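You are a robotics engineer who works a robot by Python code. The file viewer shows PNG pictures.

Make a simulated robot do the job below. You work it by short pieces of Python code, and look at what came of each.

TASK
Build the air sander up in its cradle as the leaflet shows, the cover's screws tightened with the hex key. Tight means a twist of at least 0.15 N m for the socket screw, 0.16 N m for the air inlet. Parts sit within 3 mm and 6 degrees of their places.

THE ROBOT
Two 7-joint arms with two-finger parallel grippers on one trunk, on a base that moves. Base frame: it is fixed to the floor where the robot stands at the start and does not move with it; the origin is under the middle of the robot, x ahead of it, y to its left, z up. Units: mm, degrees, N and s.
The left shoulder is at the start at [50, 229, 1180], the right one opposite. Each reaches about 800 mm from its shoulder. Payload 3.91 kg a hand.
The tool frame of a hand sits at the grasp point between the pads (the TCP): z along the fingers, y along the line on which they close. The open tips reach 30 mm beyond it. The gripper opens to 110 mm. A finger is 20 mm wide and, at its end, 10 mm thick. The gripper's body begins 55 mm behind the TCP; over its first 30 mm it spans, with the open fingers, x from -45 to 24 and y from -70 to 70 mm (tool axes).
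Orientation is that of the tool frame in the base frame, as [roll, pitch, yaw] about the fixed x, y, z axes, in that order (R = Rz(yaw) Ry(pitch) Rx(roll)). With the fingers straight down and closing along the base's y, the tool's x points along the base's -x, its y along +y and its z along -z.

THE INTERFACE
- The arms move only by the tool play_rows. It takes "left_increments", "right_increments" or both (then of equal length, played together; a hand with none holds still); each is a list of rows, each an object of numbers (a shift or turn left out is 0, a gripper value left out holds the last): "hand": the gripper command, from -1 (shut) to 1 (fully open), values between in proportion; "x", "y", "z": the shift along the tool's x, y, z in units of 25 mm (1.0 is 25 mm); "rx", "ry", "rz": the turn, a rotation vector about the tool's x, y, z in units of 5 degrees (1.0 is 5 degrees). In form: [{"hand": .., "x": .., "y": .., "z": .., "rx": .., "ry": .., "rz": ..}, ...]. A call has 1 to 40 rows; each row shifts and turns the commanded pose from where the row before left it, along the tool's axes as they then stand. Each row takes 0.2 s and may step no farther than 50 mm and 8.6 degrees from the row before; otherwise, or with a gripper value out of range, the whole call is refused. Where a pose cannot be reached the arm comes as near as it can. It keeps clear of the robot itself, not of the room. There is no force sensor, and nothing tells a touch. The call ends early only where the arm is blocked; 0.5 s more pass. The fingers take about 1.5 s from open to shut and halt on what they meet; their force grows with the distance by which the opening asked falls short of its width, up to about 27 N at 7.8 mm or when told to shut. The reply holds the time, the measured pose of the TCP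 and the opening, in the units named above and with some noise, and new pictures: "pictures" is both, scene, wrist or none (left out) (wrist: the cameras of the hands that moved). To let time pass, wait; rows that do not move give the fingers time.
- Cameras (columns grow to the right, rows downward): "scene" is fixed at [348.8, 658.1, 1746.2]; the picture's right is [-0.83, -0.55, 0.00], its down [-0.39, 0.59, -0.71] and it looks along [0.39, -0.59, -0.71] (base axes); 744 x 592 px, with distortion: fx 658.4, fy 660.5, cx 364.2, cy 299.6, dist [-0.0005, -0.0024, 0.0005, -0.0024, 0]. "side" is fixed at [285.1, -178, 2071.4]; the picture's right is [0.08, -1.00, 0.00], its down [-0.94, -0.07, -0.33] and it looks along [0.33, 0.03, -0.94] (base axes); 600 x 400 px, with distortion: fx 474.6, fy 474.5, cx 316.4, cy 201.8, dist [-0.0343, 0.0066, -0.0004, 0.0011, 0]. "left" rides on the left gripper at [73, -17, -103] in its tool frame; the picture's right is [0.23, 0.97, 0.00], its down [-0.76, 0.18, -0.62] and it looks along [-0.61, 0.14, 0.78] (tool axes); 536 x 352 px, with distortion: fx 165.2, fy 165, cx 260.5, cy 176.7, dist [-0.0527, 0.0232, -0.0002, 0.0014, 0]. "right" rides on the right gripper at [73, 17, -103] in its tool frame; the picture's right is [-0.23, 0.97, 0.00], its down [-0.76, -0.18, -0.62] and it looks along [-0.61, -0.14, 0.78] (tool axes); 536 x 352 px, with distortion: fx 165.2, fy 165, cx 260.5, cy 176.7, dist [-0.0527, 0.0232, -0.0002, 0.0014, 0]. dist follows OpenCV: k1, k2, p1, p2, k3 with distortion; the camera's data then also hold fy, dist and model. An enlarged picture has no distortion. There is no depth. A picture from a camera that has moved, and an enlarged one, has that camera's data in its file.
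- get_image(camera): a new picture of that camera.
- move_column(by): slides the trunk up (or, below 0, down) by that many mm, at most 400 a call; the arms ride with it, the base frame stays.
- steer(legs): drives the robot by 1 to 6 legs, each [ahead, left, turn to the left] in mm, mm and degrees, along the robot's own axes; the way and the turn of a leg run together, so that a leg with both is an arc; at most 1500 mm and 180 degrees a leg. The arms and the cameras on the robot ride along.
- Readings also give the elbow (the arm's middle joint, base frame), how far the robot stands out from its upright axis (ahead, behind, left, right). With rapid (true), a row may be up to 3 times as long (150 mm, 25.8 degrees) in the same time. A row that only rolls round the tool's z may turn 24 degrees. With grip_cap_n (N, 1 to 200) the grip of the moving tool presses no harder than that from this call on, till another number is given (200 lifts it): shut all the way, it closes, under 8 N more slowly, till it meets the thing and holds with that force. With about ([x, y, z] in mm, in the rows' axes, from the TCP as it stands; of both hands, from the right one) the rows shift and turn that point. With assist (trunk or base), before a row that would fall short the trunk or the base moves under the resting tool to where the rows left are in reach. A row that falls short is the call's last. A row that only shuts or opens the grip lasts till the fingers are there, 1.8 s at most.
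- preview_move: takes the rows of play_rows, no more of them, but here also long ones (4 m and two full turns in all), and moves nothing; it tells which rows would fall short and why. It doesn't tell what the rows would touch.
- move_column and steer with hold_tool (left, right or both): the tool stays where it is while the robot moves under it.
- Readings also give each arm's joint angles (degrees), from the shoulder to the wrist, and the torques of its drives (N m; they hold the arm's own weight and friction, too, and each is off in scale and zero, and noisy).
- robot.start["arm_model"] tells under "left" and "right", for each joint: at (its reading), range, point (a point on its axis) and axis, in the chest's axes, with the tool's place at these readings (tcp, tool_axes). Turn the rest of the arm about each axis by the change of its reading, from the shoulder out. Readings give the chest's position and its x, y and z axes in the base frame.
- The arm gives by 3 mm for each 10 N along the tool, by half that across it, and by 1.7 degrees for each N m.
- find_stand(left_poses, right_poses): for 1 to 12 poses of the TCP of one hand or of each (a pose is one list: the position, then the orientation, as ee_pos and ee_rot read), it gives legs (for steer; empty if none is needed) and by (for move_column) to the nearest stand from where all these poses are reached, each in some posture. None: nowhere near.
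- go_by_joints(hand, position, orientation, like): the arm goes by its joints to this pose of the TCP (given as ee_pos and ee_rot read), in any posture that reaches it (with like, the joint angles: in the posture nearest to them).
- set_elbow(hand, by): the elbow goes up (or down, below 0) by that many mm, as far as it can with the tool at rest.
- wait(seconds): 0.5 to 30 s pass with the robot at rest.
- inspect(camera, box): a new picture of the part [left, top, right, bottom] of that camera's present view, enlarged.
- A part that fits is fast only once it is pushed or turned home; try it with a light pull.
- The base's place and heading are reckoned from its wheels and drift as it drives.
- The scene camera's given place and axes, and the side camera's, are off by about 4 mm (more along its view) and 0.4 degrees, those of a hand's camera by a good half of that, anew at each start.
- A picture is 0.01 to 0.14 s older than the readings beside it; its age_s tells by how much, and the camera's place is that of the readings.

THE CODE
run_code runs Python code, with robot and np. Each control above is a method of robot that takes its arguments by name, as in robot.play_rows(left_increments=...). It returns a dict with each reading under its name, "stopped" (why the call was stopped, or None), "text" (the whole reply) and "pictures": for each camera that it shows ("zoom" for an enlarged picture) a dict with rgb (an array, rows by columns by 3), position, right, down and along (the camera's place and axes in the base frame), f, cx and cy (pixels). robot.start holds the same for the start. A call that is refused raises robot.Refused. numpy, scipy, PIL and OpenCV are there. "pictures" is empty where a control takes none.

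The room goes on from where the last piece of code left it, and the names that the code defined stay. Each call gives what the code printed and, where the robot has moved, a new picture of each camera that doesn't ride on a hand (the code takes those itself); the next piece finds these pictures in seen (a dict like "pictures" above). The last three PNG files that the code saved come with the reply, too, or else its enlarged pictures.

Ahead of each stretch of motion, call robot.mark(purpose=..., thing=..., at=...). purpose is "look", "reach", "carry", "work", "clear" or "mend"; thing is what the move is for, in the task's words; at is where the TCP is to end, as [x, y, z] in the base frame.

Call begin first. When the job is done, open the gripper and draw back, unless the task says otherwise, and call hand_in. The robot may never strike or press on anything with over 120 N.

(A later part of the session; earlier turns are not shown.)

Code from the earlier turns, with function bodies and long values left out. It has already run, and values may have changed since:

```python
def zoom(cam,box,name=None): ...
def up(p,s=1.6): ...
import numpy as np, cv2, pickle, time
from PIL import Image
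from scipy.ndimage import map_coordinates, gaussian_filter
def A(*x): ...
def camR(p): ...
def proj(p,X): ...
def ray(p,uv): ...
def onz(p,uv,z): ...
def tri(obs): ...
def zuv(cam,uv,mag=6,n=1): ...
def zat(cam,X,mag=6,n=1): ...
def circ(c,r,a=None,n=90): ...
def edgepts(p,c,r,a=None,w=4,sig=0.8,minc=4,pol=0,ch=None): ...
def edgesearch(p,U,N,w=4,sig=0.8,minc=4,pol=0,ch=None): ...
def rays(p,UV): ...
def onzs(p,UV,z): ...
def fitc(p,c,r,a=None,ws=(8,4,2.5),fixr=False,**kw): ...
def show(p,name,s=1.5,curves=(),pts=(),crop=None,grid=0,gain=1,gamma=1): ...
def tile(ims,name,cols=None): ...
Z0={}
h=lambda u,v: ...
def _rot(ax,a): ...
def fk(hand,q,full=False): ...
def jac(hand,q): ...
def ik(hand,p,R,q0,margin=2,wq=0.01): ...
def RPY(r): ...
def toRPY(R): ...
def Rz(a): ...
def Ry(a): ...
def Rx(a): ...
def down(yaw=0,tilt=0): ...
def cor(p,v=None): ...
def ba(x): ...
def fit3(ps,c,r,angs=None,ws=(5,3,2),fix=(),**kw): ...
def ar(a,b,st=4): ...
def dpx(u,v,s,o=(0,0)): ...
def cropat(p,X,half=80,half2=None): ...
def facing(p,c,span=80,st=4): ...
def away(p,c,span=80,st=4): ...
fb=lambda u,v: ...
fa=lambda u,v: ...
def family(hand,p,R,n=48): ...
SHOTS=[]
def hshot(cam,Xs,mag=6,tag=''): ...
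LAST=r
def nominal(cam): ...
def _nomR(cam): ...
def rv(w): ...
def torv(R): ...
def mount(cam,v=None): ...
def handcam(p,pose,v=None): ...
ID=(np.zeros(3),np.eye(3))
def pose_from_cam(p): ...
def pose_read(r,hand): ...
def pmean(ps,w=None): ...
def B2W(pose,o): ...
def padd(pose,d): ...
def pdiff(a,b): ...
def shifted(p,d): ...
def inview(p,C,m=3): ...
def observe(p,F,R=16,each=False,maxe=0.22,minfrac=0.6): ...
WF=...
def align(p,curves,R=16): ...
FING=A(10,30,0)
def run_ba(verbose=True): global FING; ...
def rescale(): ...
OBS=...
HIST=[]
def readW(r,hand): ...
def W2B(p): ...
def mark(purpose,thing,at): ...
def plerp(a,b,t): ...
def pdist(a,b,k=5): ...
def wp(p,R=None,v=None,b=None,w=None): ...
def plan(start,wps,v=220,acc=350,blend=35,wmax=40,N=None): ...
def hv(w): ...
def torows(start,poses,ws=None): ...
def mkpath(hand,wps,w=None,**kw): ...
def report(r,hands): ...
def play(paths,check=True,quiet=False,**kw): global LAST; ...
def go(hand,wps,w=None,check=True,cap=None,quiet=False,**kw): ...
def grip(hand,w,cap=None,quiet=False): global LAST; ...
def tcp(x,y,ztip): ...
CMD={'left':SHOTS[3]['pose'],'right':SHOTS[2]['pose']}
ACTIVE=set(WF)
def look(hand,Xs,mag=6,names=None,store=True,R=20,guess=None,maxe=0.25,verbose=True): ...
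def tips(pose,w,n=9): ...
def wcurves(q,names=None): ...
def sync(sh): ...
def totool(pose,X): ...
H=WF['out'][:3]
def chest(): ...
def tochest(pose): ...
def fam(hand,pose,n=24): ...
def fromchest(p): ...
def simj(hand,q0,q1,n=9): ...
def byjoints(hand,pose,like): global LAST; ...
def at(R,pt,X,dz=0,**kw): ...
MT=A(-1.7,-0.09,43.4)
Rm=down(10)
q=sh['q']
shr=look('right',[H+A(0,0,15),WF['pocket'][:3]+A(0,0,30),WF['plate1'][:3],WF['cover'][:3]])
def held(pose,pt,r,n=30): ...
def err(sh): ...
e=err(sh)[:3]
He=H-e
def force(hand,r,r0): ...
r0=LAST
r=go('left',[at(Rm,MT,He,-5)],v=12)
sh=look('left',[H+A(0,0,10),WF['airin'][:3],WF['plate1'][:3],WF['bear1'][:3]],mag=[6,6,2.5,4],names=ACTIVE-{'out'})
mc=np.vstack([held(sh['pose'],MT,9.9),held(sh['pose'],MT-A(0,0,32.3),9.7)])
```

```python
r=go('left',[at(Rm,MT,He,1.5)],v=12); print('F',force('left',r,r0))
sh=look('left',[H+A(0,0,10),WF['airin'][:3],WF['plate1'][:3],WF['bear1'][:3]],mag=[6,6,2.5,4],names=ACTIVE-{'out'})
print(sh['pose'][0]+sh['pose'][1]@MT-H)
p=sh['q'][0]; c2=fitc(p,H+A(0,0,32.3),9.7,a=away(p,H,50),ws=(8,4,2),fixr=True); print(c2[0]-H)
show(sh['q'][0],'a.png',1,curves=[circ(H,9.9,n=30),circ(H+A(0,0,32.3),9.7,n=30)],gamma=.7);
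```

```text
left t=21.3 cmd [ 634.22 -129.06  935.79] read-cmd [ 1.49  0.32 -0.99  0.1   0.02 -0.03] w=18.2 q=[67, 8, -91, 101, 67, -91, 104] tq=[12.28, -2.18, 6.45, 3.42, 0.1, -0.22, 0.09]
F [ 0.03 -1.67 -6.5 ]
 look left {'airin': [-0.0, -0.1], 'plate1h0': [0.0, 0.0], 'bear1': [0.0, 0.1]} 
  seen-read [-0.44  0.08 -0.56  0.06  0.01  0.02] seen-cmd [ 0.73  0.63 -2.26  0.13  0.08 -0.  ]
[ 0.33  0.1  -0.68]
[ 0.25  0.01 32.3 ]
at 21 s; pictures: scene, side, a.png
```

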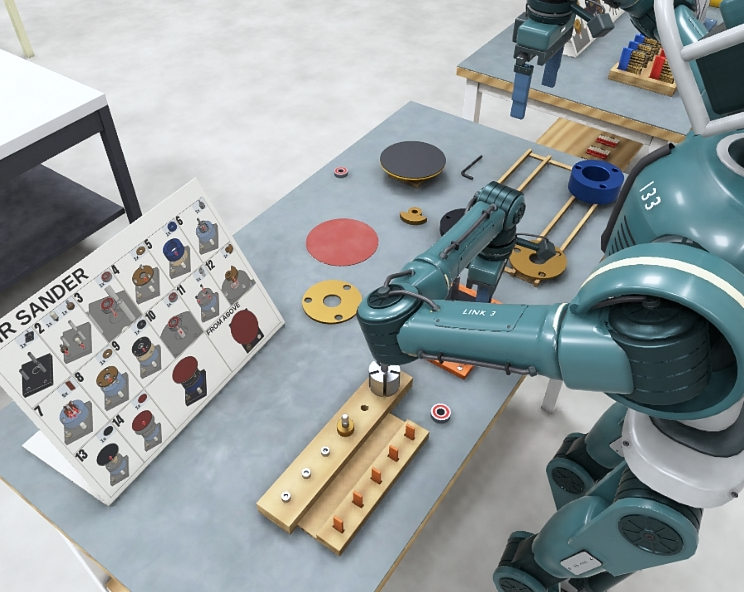

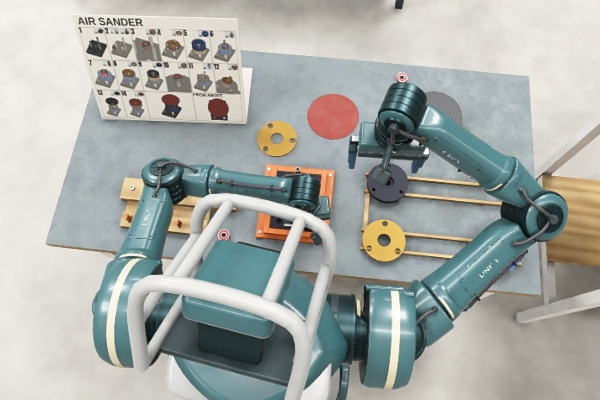

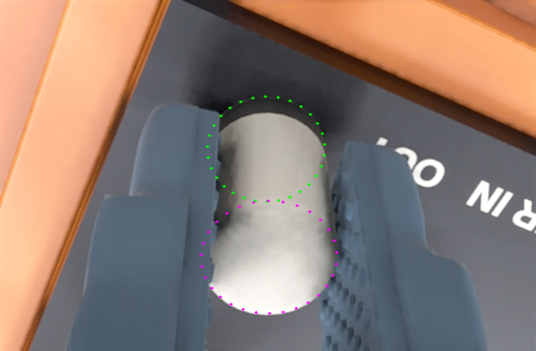

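```python
ACTIVE-={'out'}
a,b=[cor(p) for p in Z0['inl']]
v,e,_=fit3([a,b],A(697.9,206.7,894.7),13,ws=(4,2)); print('knurl top',v,e); INL=v[:3].copy()
mark('clear','muffler',tcp(H[0],H[1],960))
grip('left',42,quiet=True)
go('left',[wp(tcp(634.3,-129,945),Rm,v=150)],quiet=True) if False else None
mark('reach','air inlet',tcp(INL[0],INL[1],886))
go('left',[wp(tcp(634.3,-129,985),Rm,b=45,v=150),wp(tcp(650,100,1000),down(55),b=60),wp(tcp(INL[0],INL[1],985),down(75),b=40),wp(tcp(INL[0],INL[1],912),down(75),v=80)])
sh=look('left',[INL+A(0,0,5),WF['scr0'][:3],WF['rotor'][:3],WF['bear1'][:3]],mag=[6,6,4,4])
p=sh['q'][0]; c=fitc(p,INL,13,a=facing(p,INL,100),ws=(6,3),fixr=True); print(c[0]-INL,c[2])
show(p,'a.png',1.5,curves=[circ(INL,13,n=30),circ(INL+A(0,0,23.2),4,n=30),tips(sh['pose'],LAST['left_width']+1.9)],pts=[c[3]]);
```

```text
knurl top [697.89 206.57 894.8   13.  ] 0.21
 left t=26.0 cmd [697.89 206.57 942.  ] read-cmd [-0.16 -0.2   0.9  -0.15 -0.17 -0.13] w=42.3 q=[62, 64, -78, 113, 73, -82, 124] tq=[9.0, 2.84, 4.87, 2.09, 0.04, -0.07, 0.14]
 look left {'scr0': [0.0, 0.0]} 
  seen-read [-0.44  0.39  0.3   0.01  0.01  0.01] seen-cmd [-1.41  1.5   1.64 -0.15 -0.18 -0.12]
[-0.13 -0.29  0.  ] 0.16831370032511153
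at 26 s; pictures: scene, side, a.png
```

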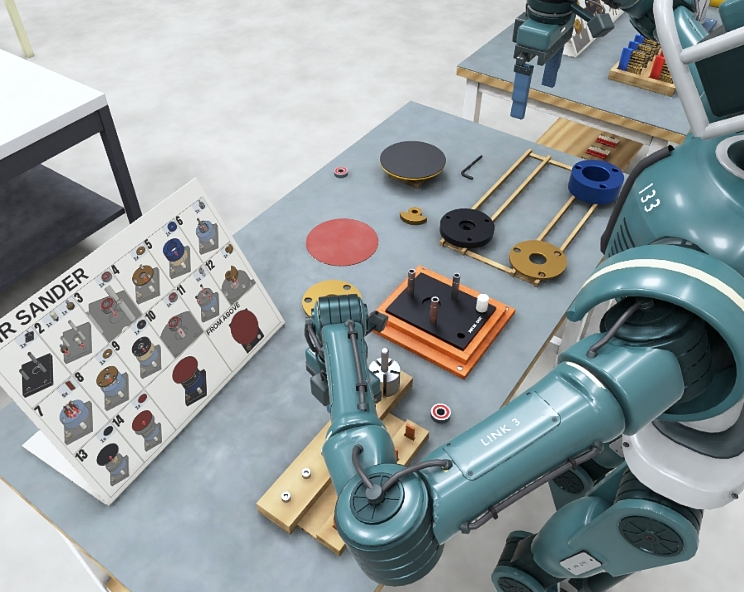

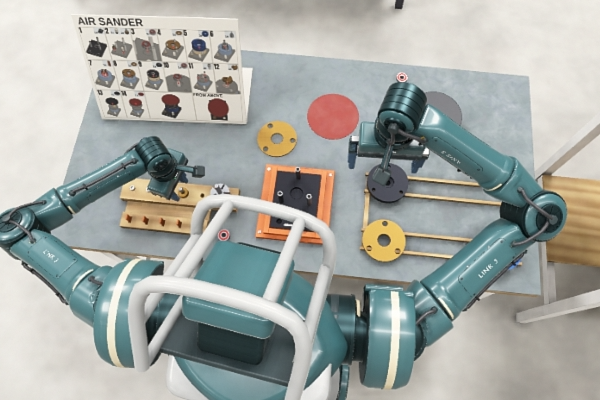

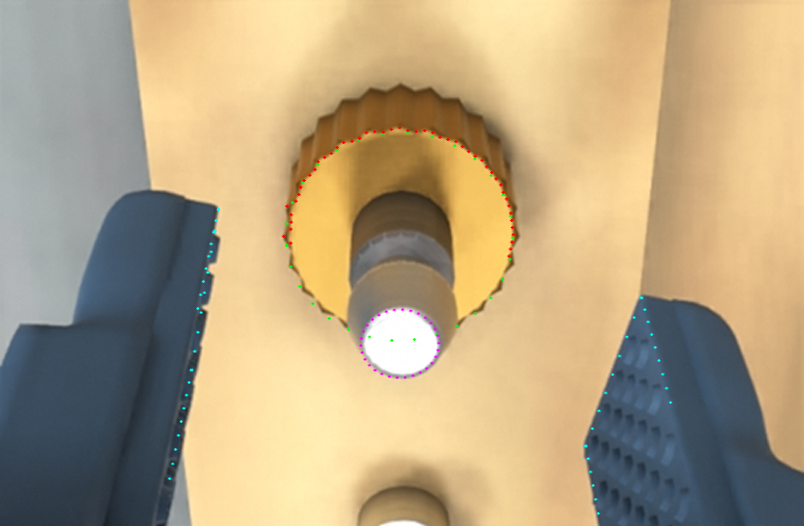

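```python
SHOTS.pop(); OBS[:]=[o for o in OBS if o[0]!=sh['i']]
sh=look('left',[INL+A(0,0,5),WF['scr0'][:3],WF['rotor'][:3],WF['bear1'][:3],WF['scr1'][:3]],mag=[6,6,2.5,2.5,6],R=12,guess=sh['pose'],maxe=.35)
tile([show(p,None,1,curves=[wcurves(p)]) for p in sh['q'][2:]],'a.png')
p=sh['q'][0]; c=fitc(p,INL,13,a=facing(p,INL,100),ws=(6,3),fixr=True); print(c[0]-INL,c[2])
```

```text
look left {'scr0': [-0.2, 0.2]} 
  seen-read [-0.42  0.3   0.22  0.01  0.01  0.01] seen-cmd [-1.38  1.4   1.56 -0.16 -0.18 -0.12]
[-0.12 -0.41  0.  ] 0.17685269143362892
at 26 s; pictures: a.png
```

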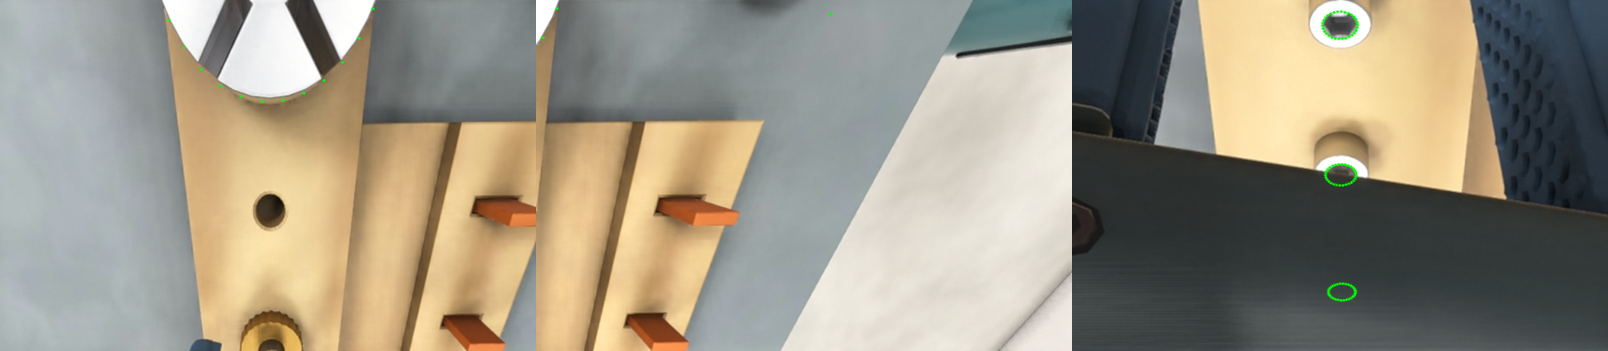

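```python
lib=r'''
def carc(c,r,a=None,R=None):
    """points and tangents of an arc"""
    if a is None: a=np.arange(0,360,max(3,min(12,60/r)))
    a=np.radians(a); P=r*np.stack([np.cos(a),np.sin(a),0*a],1); T=np.stack([-np.sin(a),np.cos(a),0*a],1)
    if R is not None: P=P@R.T; T=T@R.T
    return np.hstack([P+np.array(c)[:3],T])
def cseg(a,b,n=12,m=0.08):
    a=np.array(a,float); b=np.array(b,float); t=np.linspace(m,1-m,n)[:,None]; d=(b-a)/np.linalg.norm(b-a)
    return np.hstack([a+(b-a)*t,np.tile(d,(n,1))])
def cxf(C,pose): return np.hstack([C[:,:3]@pose[1].T+pose[0],C[:,3:]@pose[1].T])
def inv(pose): return -pose[1].T@pose[0],pose[1].T
def mul(a,b): return a[0]+a[1]@b[0],a[1]@b[1]
def hitbox(o,P,lo,hi):
    d=P-o; d=np.where(np.abs(d)<1e-9,1e-9,d); t1=(np.array(lo)-o)/d; t2=(np.array(hi)-o)/d
    a=np.minimum(t1,t2).max(1); b=np.maximum(t1,t2).min(1); return (a<b)&(a<0.999)&(b>0)
def handfree(p,P,pose,w,m=0.8):
    """points that the hand at this pose does not hide from picture p"""
    o=pose[1].T@(p['position']-pose[0]); Q=(P[:,:3]-pose[0])@pose[1]; h=w/2+0.9
    bad=hitbox(o,Q,(-47,-66,-125),(26,66,-53))
    for s in(-1,1):
        for t,z in ((10,30),(17,11),(24,-25)):
            y=sorted([s*(h-m),s*(h+t+m)]); bad|=hitbox(o,Q,(-10-m,y[0],-60),(10+m,y[1],z+m))
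    return ~bad
def hitcyl(p,P,c,r,z0,z1):
    o=np.array(p['position']); d=P[:,:3]-o; t0=np.clip((z1-o[2])/d[:,2],0,.998); t1=np.clip((z0-o[2])/d[:,2],0,.998); lo=np.minimum(t0,t1); hi=np.maximum(t0,t1)
    t=np.clip(((np.array(c)[:2]-o[:2])*d[:,:2]).sum(1)/(d[:,:2]**2).sum(1),lo,hi)
    return (hi>lo)&(np.linalg.norm(o[:2]+d[:,:2]*t[:,None]-np.array(c)[:2],axis=1)<r)
_BL={}
def esearch(p,U,N,w,minc=4,sig=0.8):
    k=id(p['rgb'])
    if k not in _BL:
        if len(_BL)>20: _BL.clear()
        _BL[k]=(p['rgb'],gaussian_filter(p['rgb'].astype(np.float32),(sig,sig,0)))
    im=_BL[k][1]; s=np.arange(-w-0.5,w+0.51,0.25); P=U[:,None,:]+s[None,:,None]*N[:,None,:]
    V=np.stack([map_coordinates(im[...,c],[P[...,1],P[...,0]],order=1,mode='nearest') for c in range(3)],-1)
    g=np.linalg.norm(V[:,4:]-V[:,:-4],axis=2)/1.732; sm=s[2:-2]; out=np.full(len(U),np.nan)
    for i in range(len(U)):
        k=g[i].argmax()
        if k==0 or k==len(sm)-1 or g[i,k]<minc: continue
        lo=hi=k
        while lo>0 and 0.6*g[i,k]<g[i,lo-1]<=g[i,lo]*1.05: lo-=1
        while hi<len(sm)-1 and 0.6*g[i,k]<g[i,hi+1]<=g[i,hi]*1.05: hi+=1
        ww=g[i,lo:hi+1]-0.6*g[i,k]; out[i]=ww@sm[lo:hi+1]/ww.sum()
    return out
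def track(fn,x0,sig,ws=(8,4,2.5,2),mask=None,minc=4,px=1.2):
    """fn(x) -> list of (picture, curve Nx6). Fits x to the edges, with a prior round x0."""
    x=np.array(x0,float); x0=x.copy(); sig=np.array(sig,float)
    for w in ws:
        data=[]
        for j,(p,C) in enumerate(fn(x)):
            k=inview(p,C[:,:3],w+2)
            if mask is not None: k&=mask(p,C)
            i=np.where(k)[0]
            if len(i)==0: data.append(None); continue
            U=proj(p,C[i,:3]); T=proj(p,C[i,:3]+0.05*C[i,3:])-U; T/=np.linalg.norm(T,axis=1)[:,None]; N=np.stack([T[:,1],-T[:,0]],1)
            s=esearch(p,U,N,w,minc); g=~np.isnan(s); data.append((i[g],(U+N*s[:,None])[g],N[g]) if g.any() else None)
        def res(x): return np.concatenate([((proj(p,C[d[0],:3])-d[1])*d[2]).sum(1) for (p,C),d in zip(fn(x),data) if d is not None]+[np.zeros(0)])
        for it in range(6):
            r=res(x); J=np.stack([(res(x+1e-3*e)-r)/1e-3 for e in np.eye(len(x))],1)
            sc=max(0.5,w/4*(0.75**it)) if it else w; W_=1/(1+(r/sc)**2)/px**2
            Hh=J.T@(J*W_[:,None])+np.diag(1/sig**2); x=x-np.linalg.solve(Hh,J.T@(W_*r)+(x-x0)/sig**2)
    r=res(x)
    return x,dict(n=len(r),good=int((np.abs(r)<1).sum()),med=round(float(np.median(np.abs(r))),2) if len(r) else 9,sd=np.sqrt(np.diag(np.linalg.inv(Hh))).round(2),E=[np.zeros((0,2)) if d is None else d[1] for d in data])
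def info(i): return {k:v for k,v in i.items() if k!='E'}
def repose(sh,extra=(),names=None,ws=(5,3,2),occ=None,start=None):
    """refine a shot's hand pose on all known arcs"""
    C=np.vstack([carc(WF[k],WF[k][3]) for k in (ACTIVE if names is None else names)]+list(extra)); p0=sh['pose'] if start is None else start; w=sh['read'][sh['cam']+'_width']
    Cs=[]
    for p in sh['ps']:
        q=handcam(p,p0); k=inview(q,C[:,:3])&handfree(q,C,p0,w)
        if occ is not None: k&=~occ(q,C)
        Cs.append(C[k])
    x,i=track(lambda x:[(handcam(p,padd(p0,x)),c) for p,c in zip(sh['ps'],Cs) if len(c)],np.zeros(6),[1,1,1,.1,.1,.1],ws)
    sh['pose']=padd(p0,x); sh['q']=[handcam(p,sh['pose']) for p in sh['ps']]; sh['C']=Cs
    print(' repose',x,info(i),'\n  seen-cmd',pdiff(sh['pose'],sh['cmd']))
    return sh
'''
open('lib12.py','w').write(lib); exec(lib)
repose(sh,extra=[carc(INL,13,facing(sh['q'][0],INL,100))])
p=sh['q'][0]; c=fitc(p,INL,13,a=facing(p,INL,100),ws=(6,3),fixr=True); print(c[0]-INL,c[2])
Image.new('RGB',(8,8)).save('a.png')
```

```text
repose [ 0.03  0.84 -0.85 -0.06  0.01 -0.  ] {'n': 184, 'good': 170, 'med': 0.29, 'sd': array([0.08, 0.05, 0.16, 0.09, 0.1 , 0.03])} 
  seen-cmd [-1.36  2.24  0.71 -0.22 -0.18 -0.12]
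[-0.06  0.04  0.  ] 0.18799333444883565
at 26 s; pictures: a.png
```

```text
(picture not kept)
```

```python
e=err(sh)[:3]; Ri=down(75)
go('left',[wp(tcp(INL[0],INL[1],902)-e,Ri,b=5),wp(tcp(INL[0],INL[1],885.7)-e,Ri)],v=50,w=36,quiet=True)
r=grip('left',0)
sh=look('left',[INL+A(0,0,8),WF['scr0'][:3],WF['rotor'][:3]],mag=[6,6,2.5],guess=padd(CMD['left'],np.r_[e,0,0,0]),R=10)
repose(sh)
p=sh['q'][0]
def inlet_model(x):
    P=(x[:3],rv([x[3],x[4],0])); o=A(73,-19,-103); af=np.degrees(np.arctan2(o[1],o[0]))
    return cxf(np.vstack([carc(A(0,0,0),13,ar(-40,40,3)),carc(A(0,0,10.9),13.1,ar(-40,25,3)),carc(A(0,0,-23.2),3.95)]),P)
pt=handcam(p,ID); x0=np.r_[totool(sh['pose'],INL),0,0]; print(x0)
x,i=track(lambda x:[(pt,inlet_model(x))],x0,[1,1,.3,1,1]); print(x,info(i)); IT=x.copy()
show(pt,'a.png',1.5,curves=[inlet_model(x)[:,:3],tips(ID,LAST['left_width']+1.9)],pts=i['E']);
```

```text
left t=27.8 cmd [699.24 204.33 914.99] read-cmd [-0.02  1.94  1.51 -0.12 -0.07 -0.13] w=25.6 q=[59, 62, -79, 111, 71, -80, 124] tq=[9.41, 3.31, 5.15, 2.15, 0.02, 0.15, 0.06]
 look left {'scr0': [-0.0, -0.0]} 
  seen-read [-0.26 -0.42 -1.51  0.1   0.06  0.08] seen-cmd [-0.95  1.6   0.08 -0.01 -0.   -0.01]
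 repose [-0.08  0.11  0.01 -0.03 -0.01 -0.06] {'n': 50, 'good': 45, 'med': 0.19, 'sd': array([0.09, 0.04, 0.17, 0.09, 0.1 , 0.05])} 
  seen-cmd [-1.03  1.72  0.09 -0.05 -0.01 -0.07]
[-0.44  0.45 20.28  0.    0.  ]
[-0.15 -0.54 20.34 -0.17  0.75] {'n': 60, 'good': 39, 'med': 0.6, 'sd': array([0.14, 0.13, 0.27, 0.36, 0.31])}
at 28 s; pictures: scene, side, a.png
```

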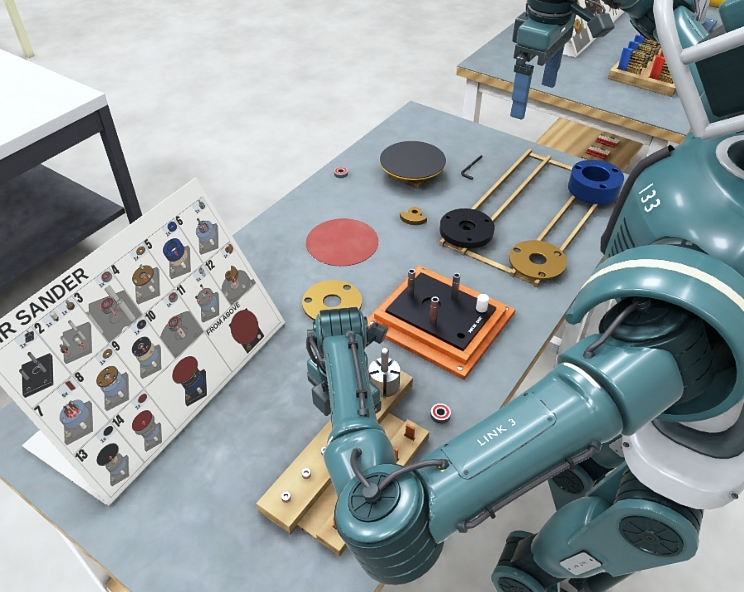

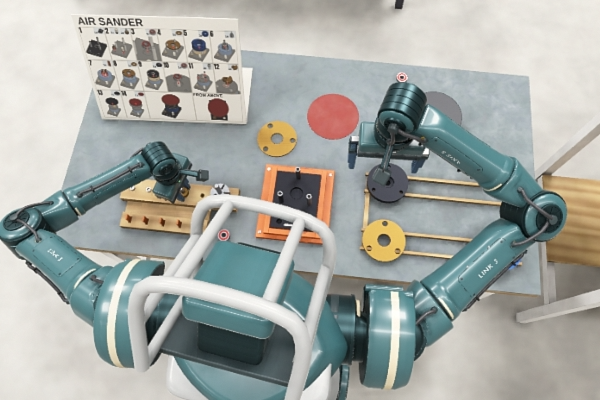

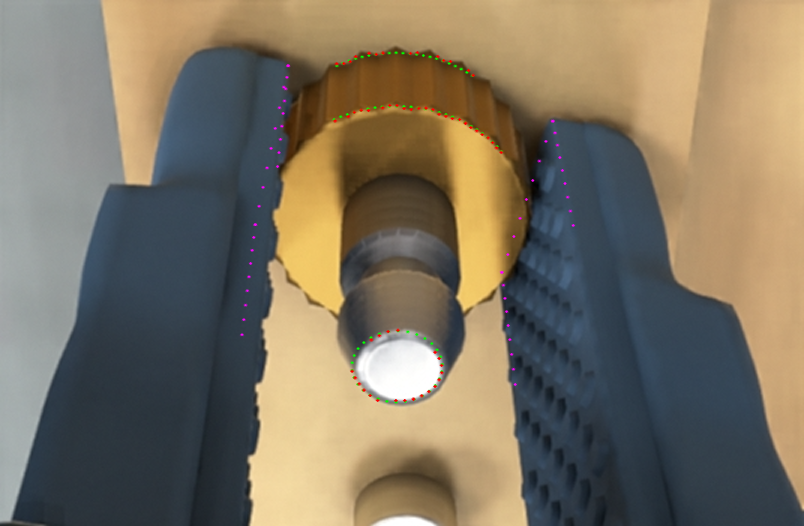

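```python
H=WF['airin'][:3]; IB=A(-0.15,-0.3,31.3); Ri=down(75)
mark('carry','air inlet',tcp(H[0],H[1],H[2]+10))
go('left',[wp(CMD['left'][0]+A(0,0,55),Ri,v=80,b=25),wp(tcp(638,140,950),Ri,b=40),at(Ri,IB,H,62,b=25),at(Ri,IB,H,22,v=60)])
sh=look('left',[H+A(0,0,20),WF['pL'][:3],WF['pR'][:3],WF['pocket'][:3],WF['pF'][:3]],mag=[6,5,4,4,4])
repose(sh,names=['airin','pL','pR','pF','pocket'])
p=sh['q'][0]; pt=handcam(p,ID)
x,i=track(lambda x:[(pt,inlet_model(x))],np.r_[IT[:3],0,0],[1,1,.3,1,1]); print(x,info(i)); IT=x.copy()
tile([show(q,None,1.2,curves=[wcurves(q),cxf(inlet_model(x),sh['pose'])[:,:3],tips(sh['pose'],LAST['left_width']+1.9)],gamma=.7) for q in sh['q'][:4]],'a.png',2)
```

```text
left t=30.9 cmd [637.93 -56.35 944.1 ] read-cmd [-0.05 -3.18  1.9  -0.12 -0.07 -0.13] w=25.6 q=[62, 20, -84, 112, 64, -96, 164] tq=[11.03, -0.74, 5.01, 3.21, -0.03, 0.09, 0.09]
 look left {'pL': [-0.0, -0.0], 'pR': [-0.1, -0.0], 'pocket': [0.1, 0.3], 'plate2h0': [-0.2, -0.2], 'plate2i': [0.1, 0.2], 'pF': [0.1, -0.1]} 
  seen-read [ 0.06  0.52 -0.5   0.07  0.    0.03] seen-cmd [-0.46 -2.14  0.36 -0.02 -0.06 -0.03]
 repose [-0.06  0.05  0.07  0.01 -0.05 -0.05] {'n': 265, 'good': 244, 'med': 0.23, 'sd': array([0.06, 0.06, 0.09, 0.04, 0.04, 0.04])} 
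  seen-cmd [-0.52 -2.09  0.43 -0.01 -0.11 -0.08]
[-0.01 -0.4  20.39  0.57  0.61] {'n': 55, 'good': 41, 'med': 0.5, 'sd': array([0.14, 0.13, 0.28, 0.35, 0.25])}
at 31 s; pictures: scene, side, a.png
```

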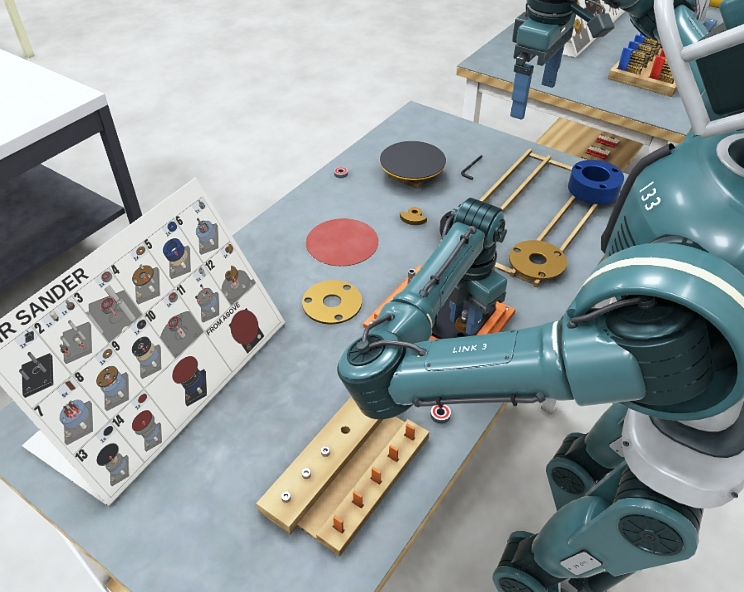

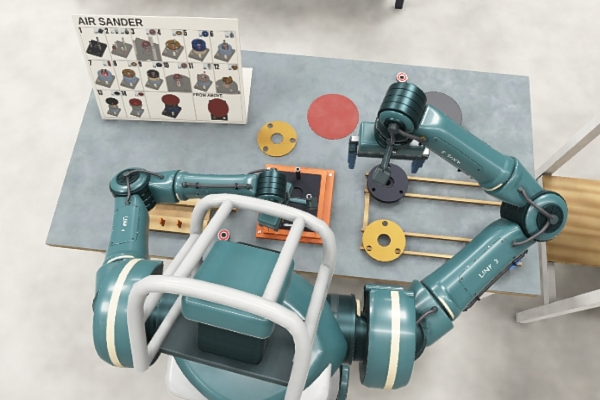

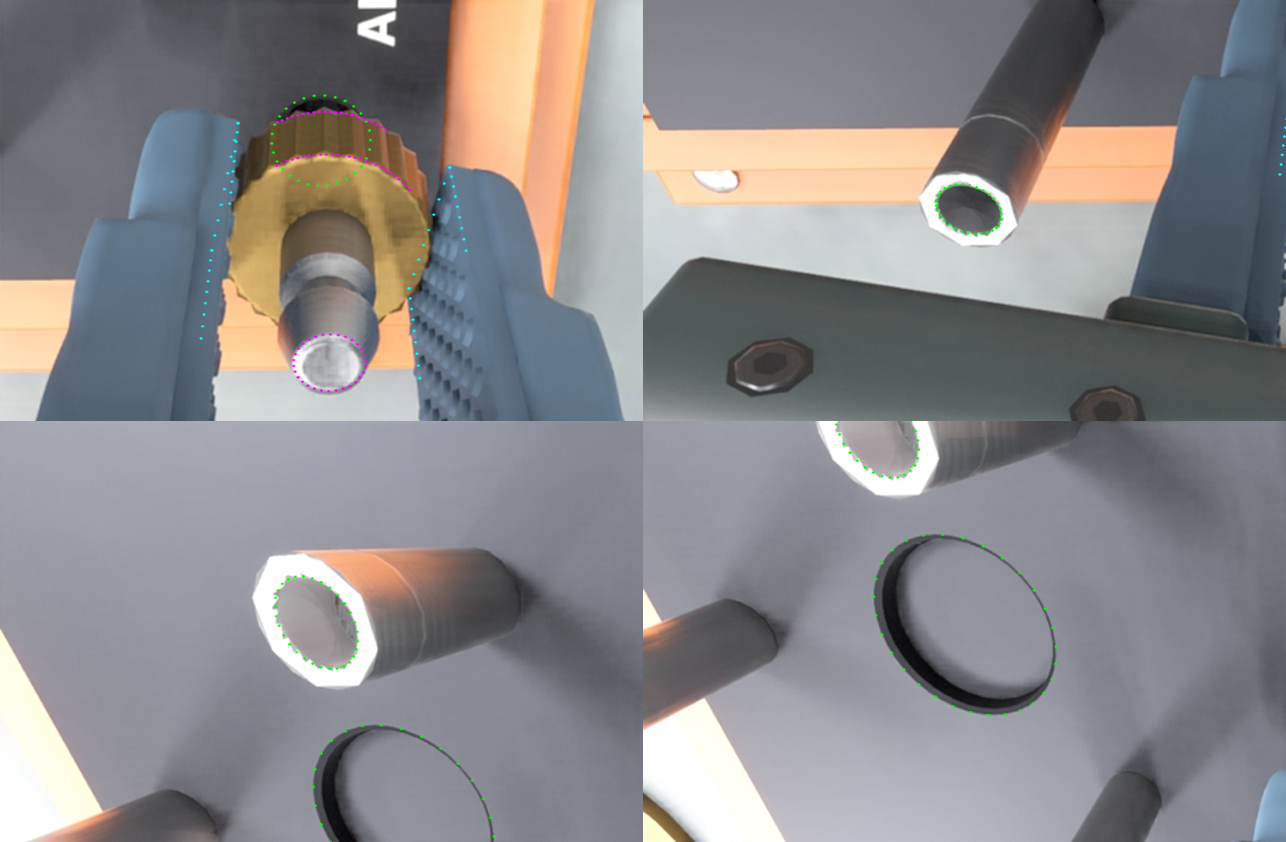

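```python
ps=cor(zat('scene',H+A(0,0,15)))
Xb=sh['pose'][0]+sh['pose'][1]@A(IT[0],IT[1],IT[2]+10.9); print(Xb-H)
show(ps,'a.png',4,crop=cropat(ps,H+A(0,0,20),110),curves=[circ(H,7.3,n=30),cxf(inlet_model(IT),sh['pose'])[:,:3],circ(Xb-A(0,0,10),6,n=20)],gamma=.6,grid=20);
```

```text
[-0.41 -2.26 22.44]
at 31 s; pictures: a.png
```

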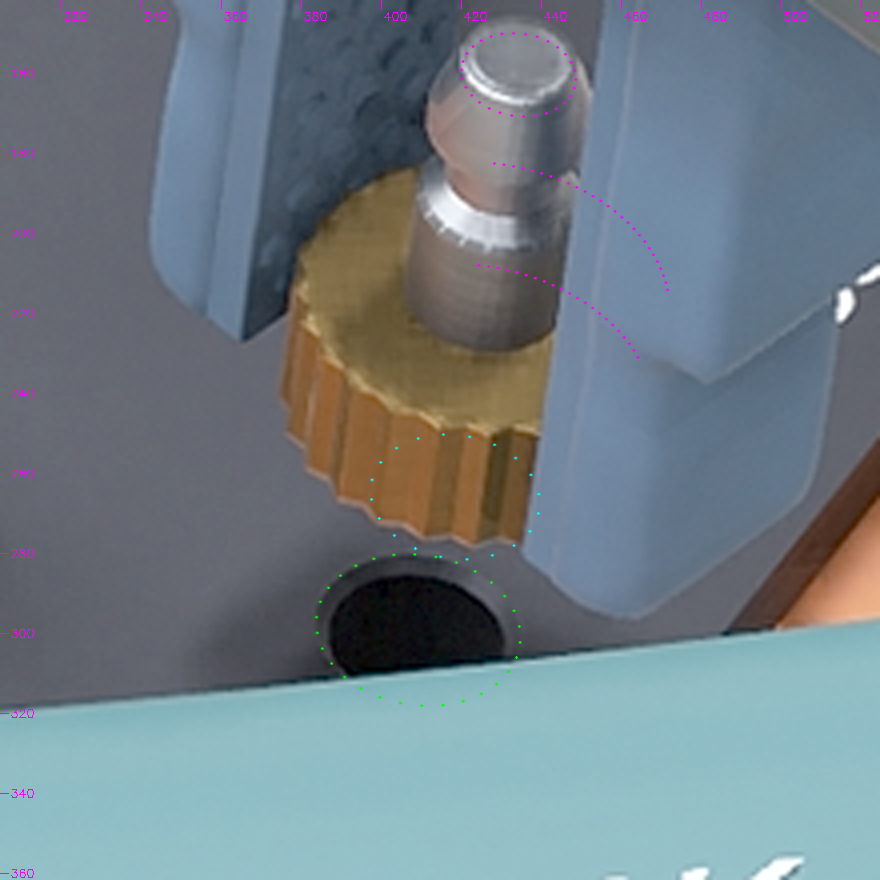

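```python
IB=A(0,-0.35,31.3); e=err(sh)[:3]; He=H-e
r0=go('left',[at(Ri,IB,He,16,b=3),at(Ri,IB,He,10)],v=25)
def look2(hand,Xs,mag,names,e=None,**kw):
    g=None if e is None else padd(CMD[hand],np.r_[e[:3],0,0,0])
    sh=look(hand,Xs,mag=mag,names=names,guess=g,verbose=False,R=20 if e is None else 12); return repose(sh,names=names,**kw)
POSTS=['pL','pR','pF','pocket']
sh=look2('left',[H+A(0,0,15),WF['pL'][:3],WF['pR'][:3],WF['pocket'][:3]],[6,5,4,4],POSTS,e)
print(sh['pose'][0]+sh['pose'][1]@IB-H)
Image.new('RGB',(8,8)).save('a.png')
```

```text
left t=31.8 cmd [638.44 -54.1  931.68] read-cmd [ 0.31  0.18  0.82 -0.03 -0.1  -0.13] w=25.6 q=[62, 21, -86, 112, 63, -94, 163] tq=[11.07, -0.77, 4.85, 2.8, 0.12, 0.1, 0.1]
 repose [-0.15 -0.02  0.12 -0.03 -0.11 -0.02] {'n': 193, 'good': 183, 'med': 0.16, 'sd': array([0.1 , 0.08, 0.15, 0.05, 0.04, 0.06])} 
  seen-cmd [-0.4   0.62 -0.15  0.04 -0.2  -0.04]
[0.23 2.74 9.43]
at 32 s; pictures: scene, side, a.png
```

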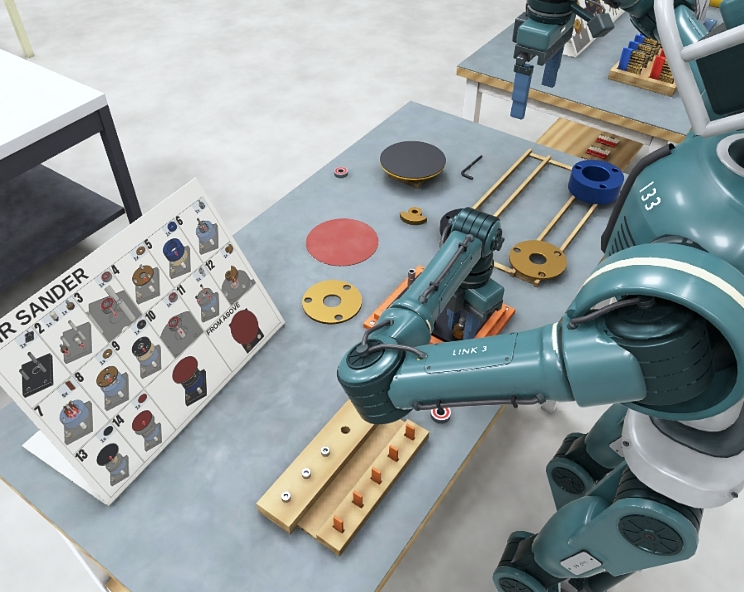

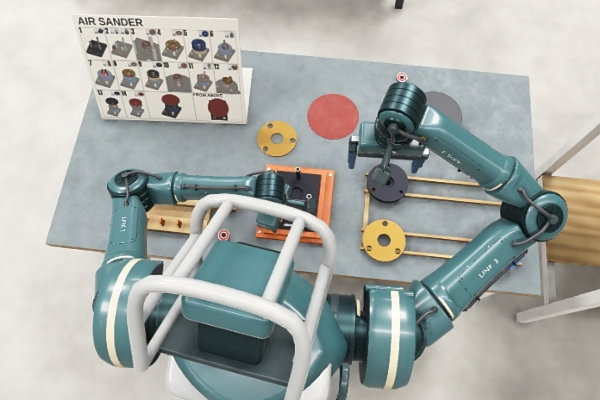

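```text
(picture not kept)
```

```python
def settle(t=1.0,hands=()):
    global LAST
    LAST=robot.wait(seconds=t)
    for h in hands: HIST.append((h,CMD[h],LAST))
    report(LAST,hands); return LAST
def nopic(): Image.new('RGB',(8,8)).save('a.png')
e=err(sh)[:3]; He=H-e
go('left',[at(Ri,IB,He,9)],v=10,quiet=True); r0=settle(1,['left'])
sh=look2('left',[H+A(0,0,15),WF['pL'][:3],WF['pR'][:3],WF['pocket'][:3]],[6,5,4,4],POSTS,e)
print(sh['pose'][0]+sh['pose'][1]@IB-H); nopic()
```

```text
left t=33.5 cmd [638.32 -56.81 931.25] read-cmd [-0.76  1.19  1.05 -0.12 -0.07 -0.13] w=25.6 q=[62, 21, -86, 111, 63, -94, 163] tq=[10.98, -1.01, 4.71, 3.05, 0.06, 0.0, 0.07]
 repose [-0.32  0.05  0.49 -0.1  -0.08 -0.1 ] {'n': 177, 'good': 167, 'med': 0.13, 'sd': array([0.13, 0.1 , 0.21, 0.06, 0.06, 0.08])} 
  seen-cmd [-0.86  0.66  0.18 -0.1  -0.15 -0.09]
[-0.37 -0.02  9.33]
at 34 s; pictures: scene, side, a.png
```

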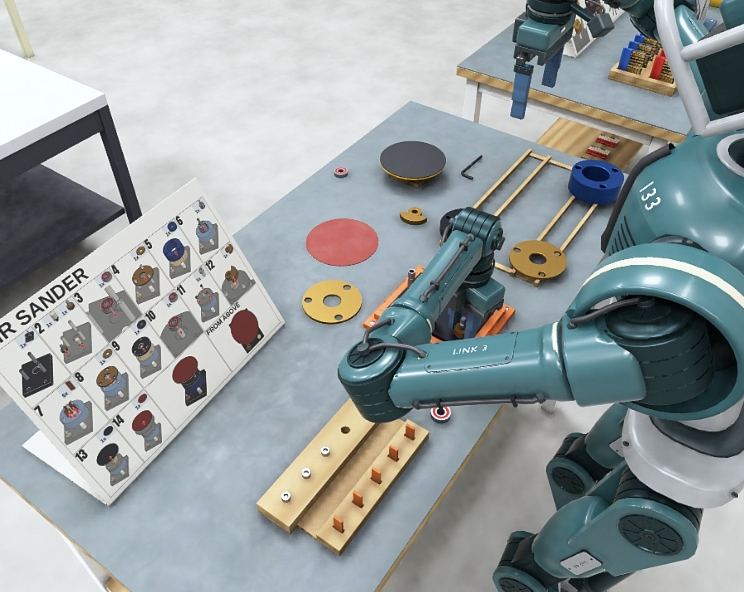

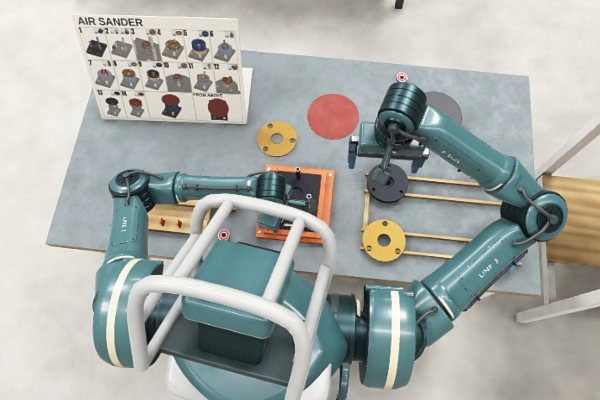

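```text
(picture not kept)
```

```python
e=A(-0.6,0.64,0.05); He=H-e
r=go('left',[at(Ri,IB,He,2.5)],v=10); print('F',force('left',r,r0))
sh=look2('left',[H+A(0,0,15),WF['pL'][:3],WF['pR'][:3],WF['pocket'][:3]],[6,5,4,4],POSTS)
pt=handcam(sh['ps'][0],ID); x,i=track(lambda x:[(pt,inlet_model(x))],np.r_[IT[:3],0,0],[1,1,.5,1,1]); print(x,info(i))
print(sh['pose'][0]+sh['pose'][1]@IB-H); show(pt,'a.png',1,curves=[inlet_model(IT)[:,:3]]);
```

```text
left t=34.4 cmd [638.52 -56.83 924.55] read-cmd [-0.85 -0.7   5.25 -0.15 -0.17 -0.13] w=25.6 q=[62, 21, -86, 111, 63, -93, 163] tq=[7.29, -0.47, 1.98, 1.36, -0.06, -0.02, 0.03]
F [-0.5   0.23 11.1 ]
 repose [-0.28  0.05  0.41 -0.03 -0.05 -0.05] {'n': 177, 'good': 168, 'med': 0.1, 'sd': array([0.13, 0.09, 0.2 , 0.05, 0.05, 0.08])} 
  seen-cmd [-0.76  0.54  4.47 -0.2  -0.22  0.01]
[ 0.02 -0.29 20.37  0.54  0.48] {'n': 53, 'good': 42, 'med': 0.53, 'sd': array([0.2 , 0.15, 0.4 , 0.38, 0.3 ])}
[-0.05 -0.2   6.92]
at 34 s; pictures: scene, side, a.png
```

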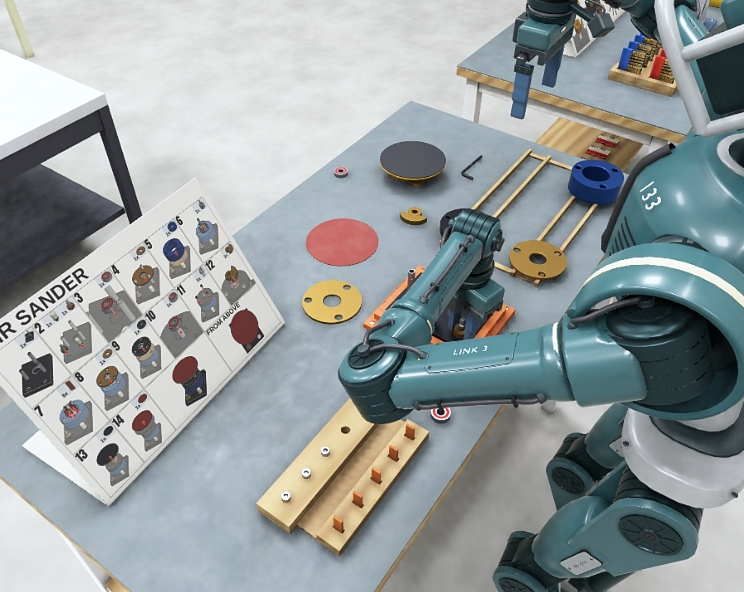

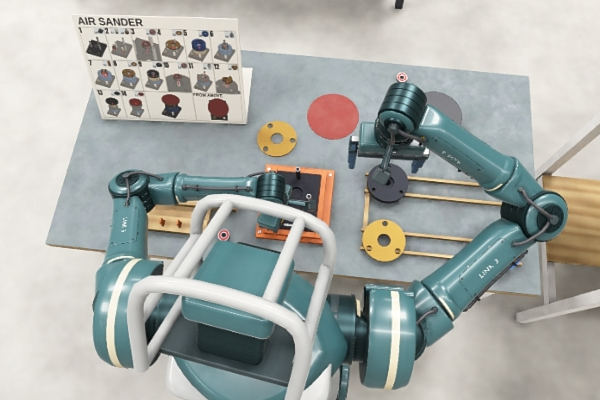

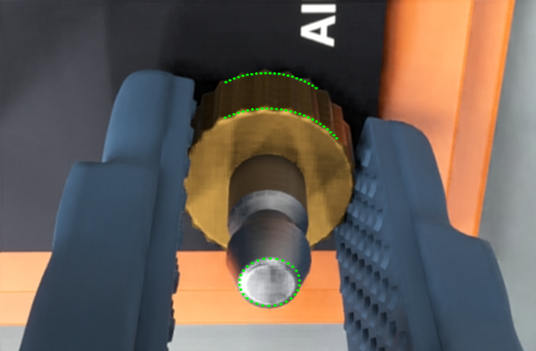

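```python
def rollpath(hand,deg,rate=20,start=None):
    """deg>0: clockwise seen from above with the fingers down"""
    p,R=CMD[hand] if start is None else start; n=max(1,int(np.ceil(abs(deg)/rate))+(1 if abs(deg)>2*rate else 0))
    st=np.ones(n)
    if n>3: st[0]=st[-1]=0.5
    a=np.cumsum(st)/st.sum()*deg
    return [(p,R@Rz(v)) for v in a]
def roll(hand,deg,rate=20,w=None,**kw):
    ps=rollpath(hand,deg,rate); return play({hand:(ps,[w]+[None]*(len(ps)-1))},**kw)
mark('work','air inlet',tcp(H[0],H[1],H[2]+3))
r=roll('left',320,18); print('F',force('left',r,r0)); print([l for l in r['text'].split('\n') if 'allow' in l])
sh=look2('left',[H+A(0,0,15),WF['pL'][:3],WF['pR'][:3],WF['pocket'][:3],WF['bear1'][:3],WF['rotor'][:3]],[6,5,4,4,4,4],POSTS+['bear1','rotor'])
pt=handcam(sh['ps'][0],ID); x,i=track(lambda x:[(pt,inlet_model(x))],np.r_[IT[:3],0,0],[1,1,.5,1,1]); print(x,info(i))
print(sh['pose'][0]+sh['pose'][1]@IB-H); show(pt,'a.png',1,curves=[inlet_model(IT)[:,:3]]);
```

```text
left t=38.6 cmd [638.52 -56.83 924.55] read-cmd [-0.26  0.71  2.55  0.26 -0.32  0.07] w=25.6 q=[89, 16, -115, 110, 79, -67, -148] tq=[9.71, -1.0, 3.42, 1.02, 0.08, 0.61, 0.05]
F [-1.16  2.83  7.89]
["left joints allow a turn about the tool's z of: [20.0, -340.0]"]
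 repose [-0.21 -0.3   0.88  0.05  0.04  0.1 ] {'n': 184, 'good': 169, 'med': 0.13, 'sd': array([0.05, 0.07, 0.12, 0.06, 0.05, 0.06])} 
  seen-cmd [-0.34  0.39  3.09  0.31 -0.21  0.23]
[ 0.02 -0.48 20.25  0.16  0.81] {'n': 61, 'good': 48, 'med': 0.55, 'sd': array([0.19, 0.14, 0.39, 0.35, 0.29])}
[0.35 0.16 5.54]
at 39 s; pictures: scene, side, a.png
```

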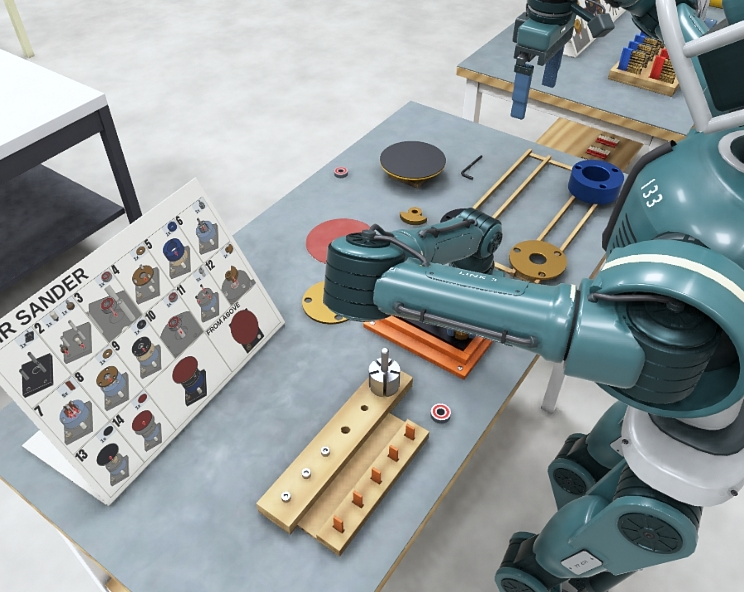

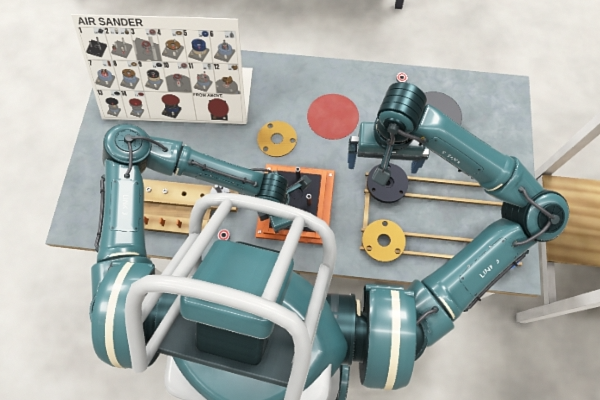

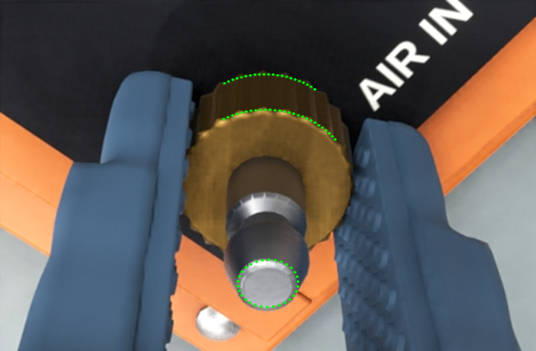

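```python
def rows_call(hand,rows,end,cap=None,quiet=False):
    global LAST
    r=robot.play_rows(**{hand+'_increments':rows},**({'grip_cap_n':cap} if cap else {})); LAST=r; CMD[hand]=end; HIST.append((hand,end,r))
    if r['stopped']: print('STOPPED',r['stopped'],r['text']); raise RuntimeError('stopped')
    if not quiet: report(r,[hand])
    return r
def regrip(hand,back,pnew,wopen,wshut,cap,rate=22):
    """open (shifting to pnew), roll back, shut"""
    s=CMD[hand]; a=(np.array(pnew,float),s[1]); ps=rollpath(hand,-back,rate,start=a)
    rows=torows(s,[a])+[{'hand':hv(wopen)}]+torows(a,ps)+[{'hand':hv(wshut)}]
    return rows_call(hand,rows,ps[-1],cap,quiet=True)
def inlet_look(sh=None):
    sh=look2('left',[H+A(0,0,15),WF['pL'][:3],WF['pR'][:3],WF['pocket'][:3],WF['bear1'][:3]],[6,5,4,4,4],POSTS+['bear1'])
    pt=handcam(sh['ps'][0],ID); x,i=track(lambda x:[(pt,inlet_model(x))],np.r_[0,-.35,20.3,0,0],[.15,.5,2,.3,.3]); print(x,info(i))
    g=sh['pose'][0]+sh['pose'][1]@(x[:3]+A(0,0,10.9))-H; print('gap',g); show(pt,'a.png',1,curves=[inlet_model(x)[:,:3]]); return sh,g[2]
gap=5.5
for k in range(2):
    regrip('left',320,A(He[0],He[1],He[2]+31.3+gap-0.5),34,0,12)
    r=roll('left',320,20); gap-=1.35
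sh,gap=inlet_look()
```

```text
left t=47.1 cmd [638.86 -56.92 927.05] read-cmd [-0.2   1.    0.65  0.14  0.17 -0.13] w=26.4 q=[88, 16, -115, 110, 80, -67, -149] tq=[13.47, 0.31, 5.23, -0.31, -0.73, 0.27, 0.02]
 left t=55.8 cmd [638.86 -56.92 925.7 ] read-cmd [ 0.11 -0.1  -1.3   0.05  0.13 -0.03] w=25.7 q=[90, 16, -116, 111, 81, -66, -148] tq=[12.84, 0.06, 5.75, 1.33, 0.11, 0.04, 0.12]
 repose [-0.22 -0.26  0.83  0.06  0.01  0.07] {'n': 177, 'good': 169, 'med': 0.11, 'sd': array([0.05, 0.06, 0.11, 0.05, 0.04, 0.05])} 
  seen-cmd [-0.85  1.04 -1.26  0.05  0.11  0.08]
[ 0.09 -0.15 19.89  0.12  0.25] {'n': 58, 'good': 33, 'med': 0.77, 'sd': array([0.13, 0.12, 0.26, 0.25, 0.24])}
gap [-0.13  0.4   2.85]
at 56 s; pictures: scene, side, a.png
```

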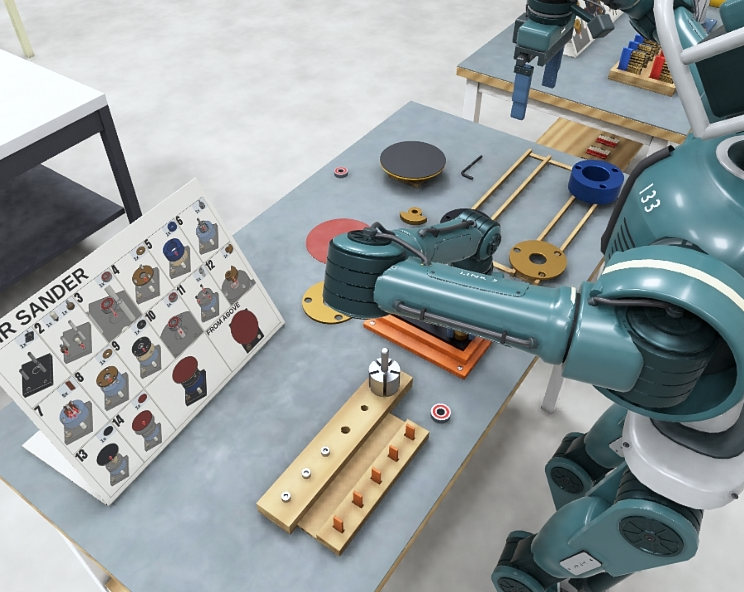

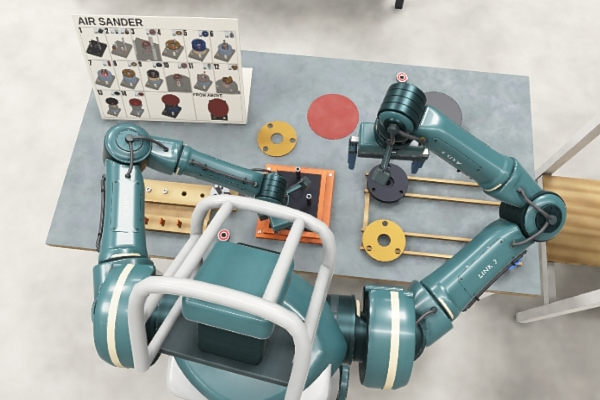

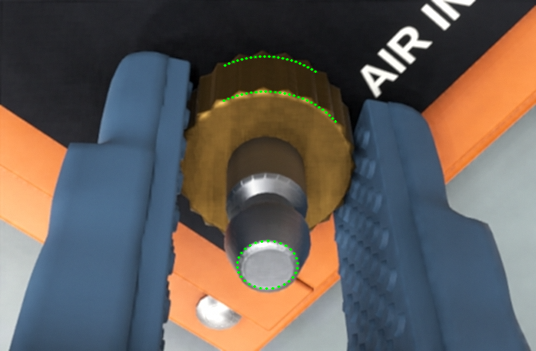

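```python
He=H-A(-0.6,0.7,0.05)
regrip('left',320,A(He[0],He[1],He[2]+31.3+gap-0.3),34,0,12)
r=roll('left',320,20); gap-=1.34
def tight(r,hand,base): return abs(r[hand+'_joint torques'][6]-base)>0.17
if not tight(r,'left',0.07):
    regrip('left',320,A(He[0],He[1],He[2]+31.3+gap+0.1),34,0,12)
    for k in range(3):
        r=roll('left',106,18)
        if tight(r,'left',0.07): break
sh,gap=inlet_look()
```

```text
left t=64.7 cmd [638.86 -56.98 924.6 ] read-cmd [-0.09 -0.94 -0.3  -0.13  0.27 -0.33] w=26.4 q=[90, 15, -116, 110, 80, -66, -148] tq=[13.5, 0.38, 6.49, 0.9, 0.06, -0.04, 0.02]
 left t=71.7 cmd [638.86 -56.98 923.66] read-cmd [ 0.51  0.66 -0.66  0.05  0.09  0.07] w=26.1 q=[74, 20, -100, 110, 71, -81, 62] tq=[11.88, -0.45, 4.82, 2.04, -0.1, 0.06, 0.01]
 left t=73.4 cmd [638.86 -56.98 923.66] read-cmd [ 0.2   0.96 -0.56  0.21  0.06 -0.23] w=26.6 q=[83, 18, -109, 110, 76, -73, -42] tq=[12.39, -0.74, 5.24, 0.99, -0.22, 0.11, -0.05]
 left t=75.2 cmd [638.86 -56.98 923.66] read-cmd [ 0.51  0.26 -0.26 -0.13  0.04 -0.53] w=26.2 q=[88, 16, -116, 110, 79, -66, -147] tq=[13.31, 0.91, 5.0, 0.78, -0.21, -0.39, -0.02]
 repose [-0.19 -0.17  0.67  0.04 -0.05  0.04] {'n': 166, 'good': 156, 'med': 0.14, 'sd': array([0.05, 0.08, 0.12, 0.06, 0.05, 0.06])} 
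  seen-cmd [-0.16  0.44 -0.37 -0.08  0.05 -0.37]
[-0.01 -0.36 19.03  0.01  0.13] {'n': 60, 'good': 51, 'med': 0.58, 'sd': array([0.12, 0.1 , 0.25, 0.23, 0.21])}
gap [ 0.73 -0.13  2.56]
at 75 s; pictures: scene, side, a.png
```

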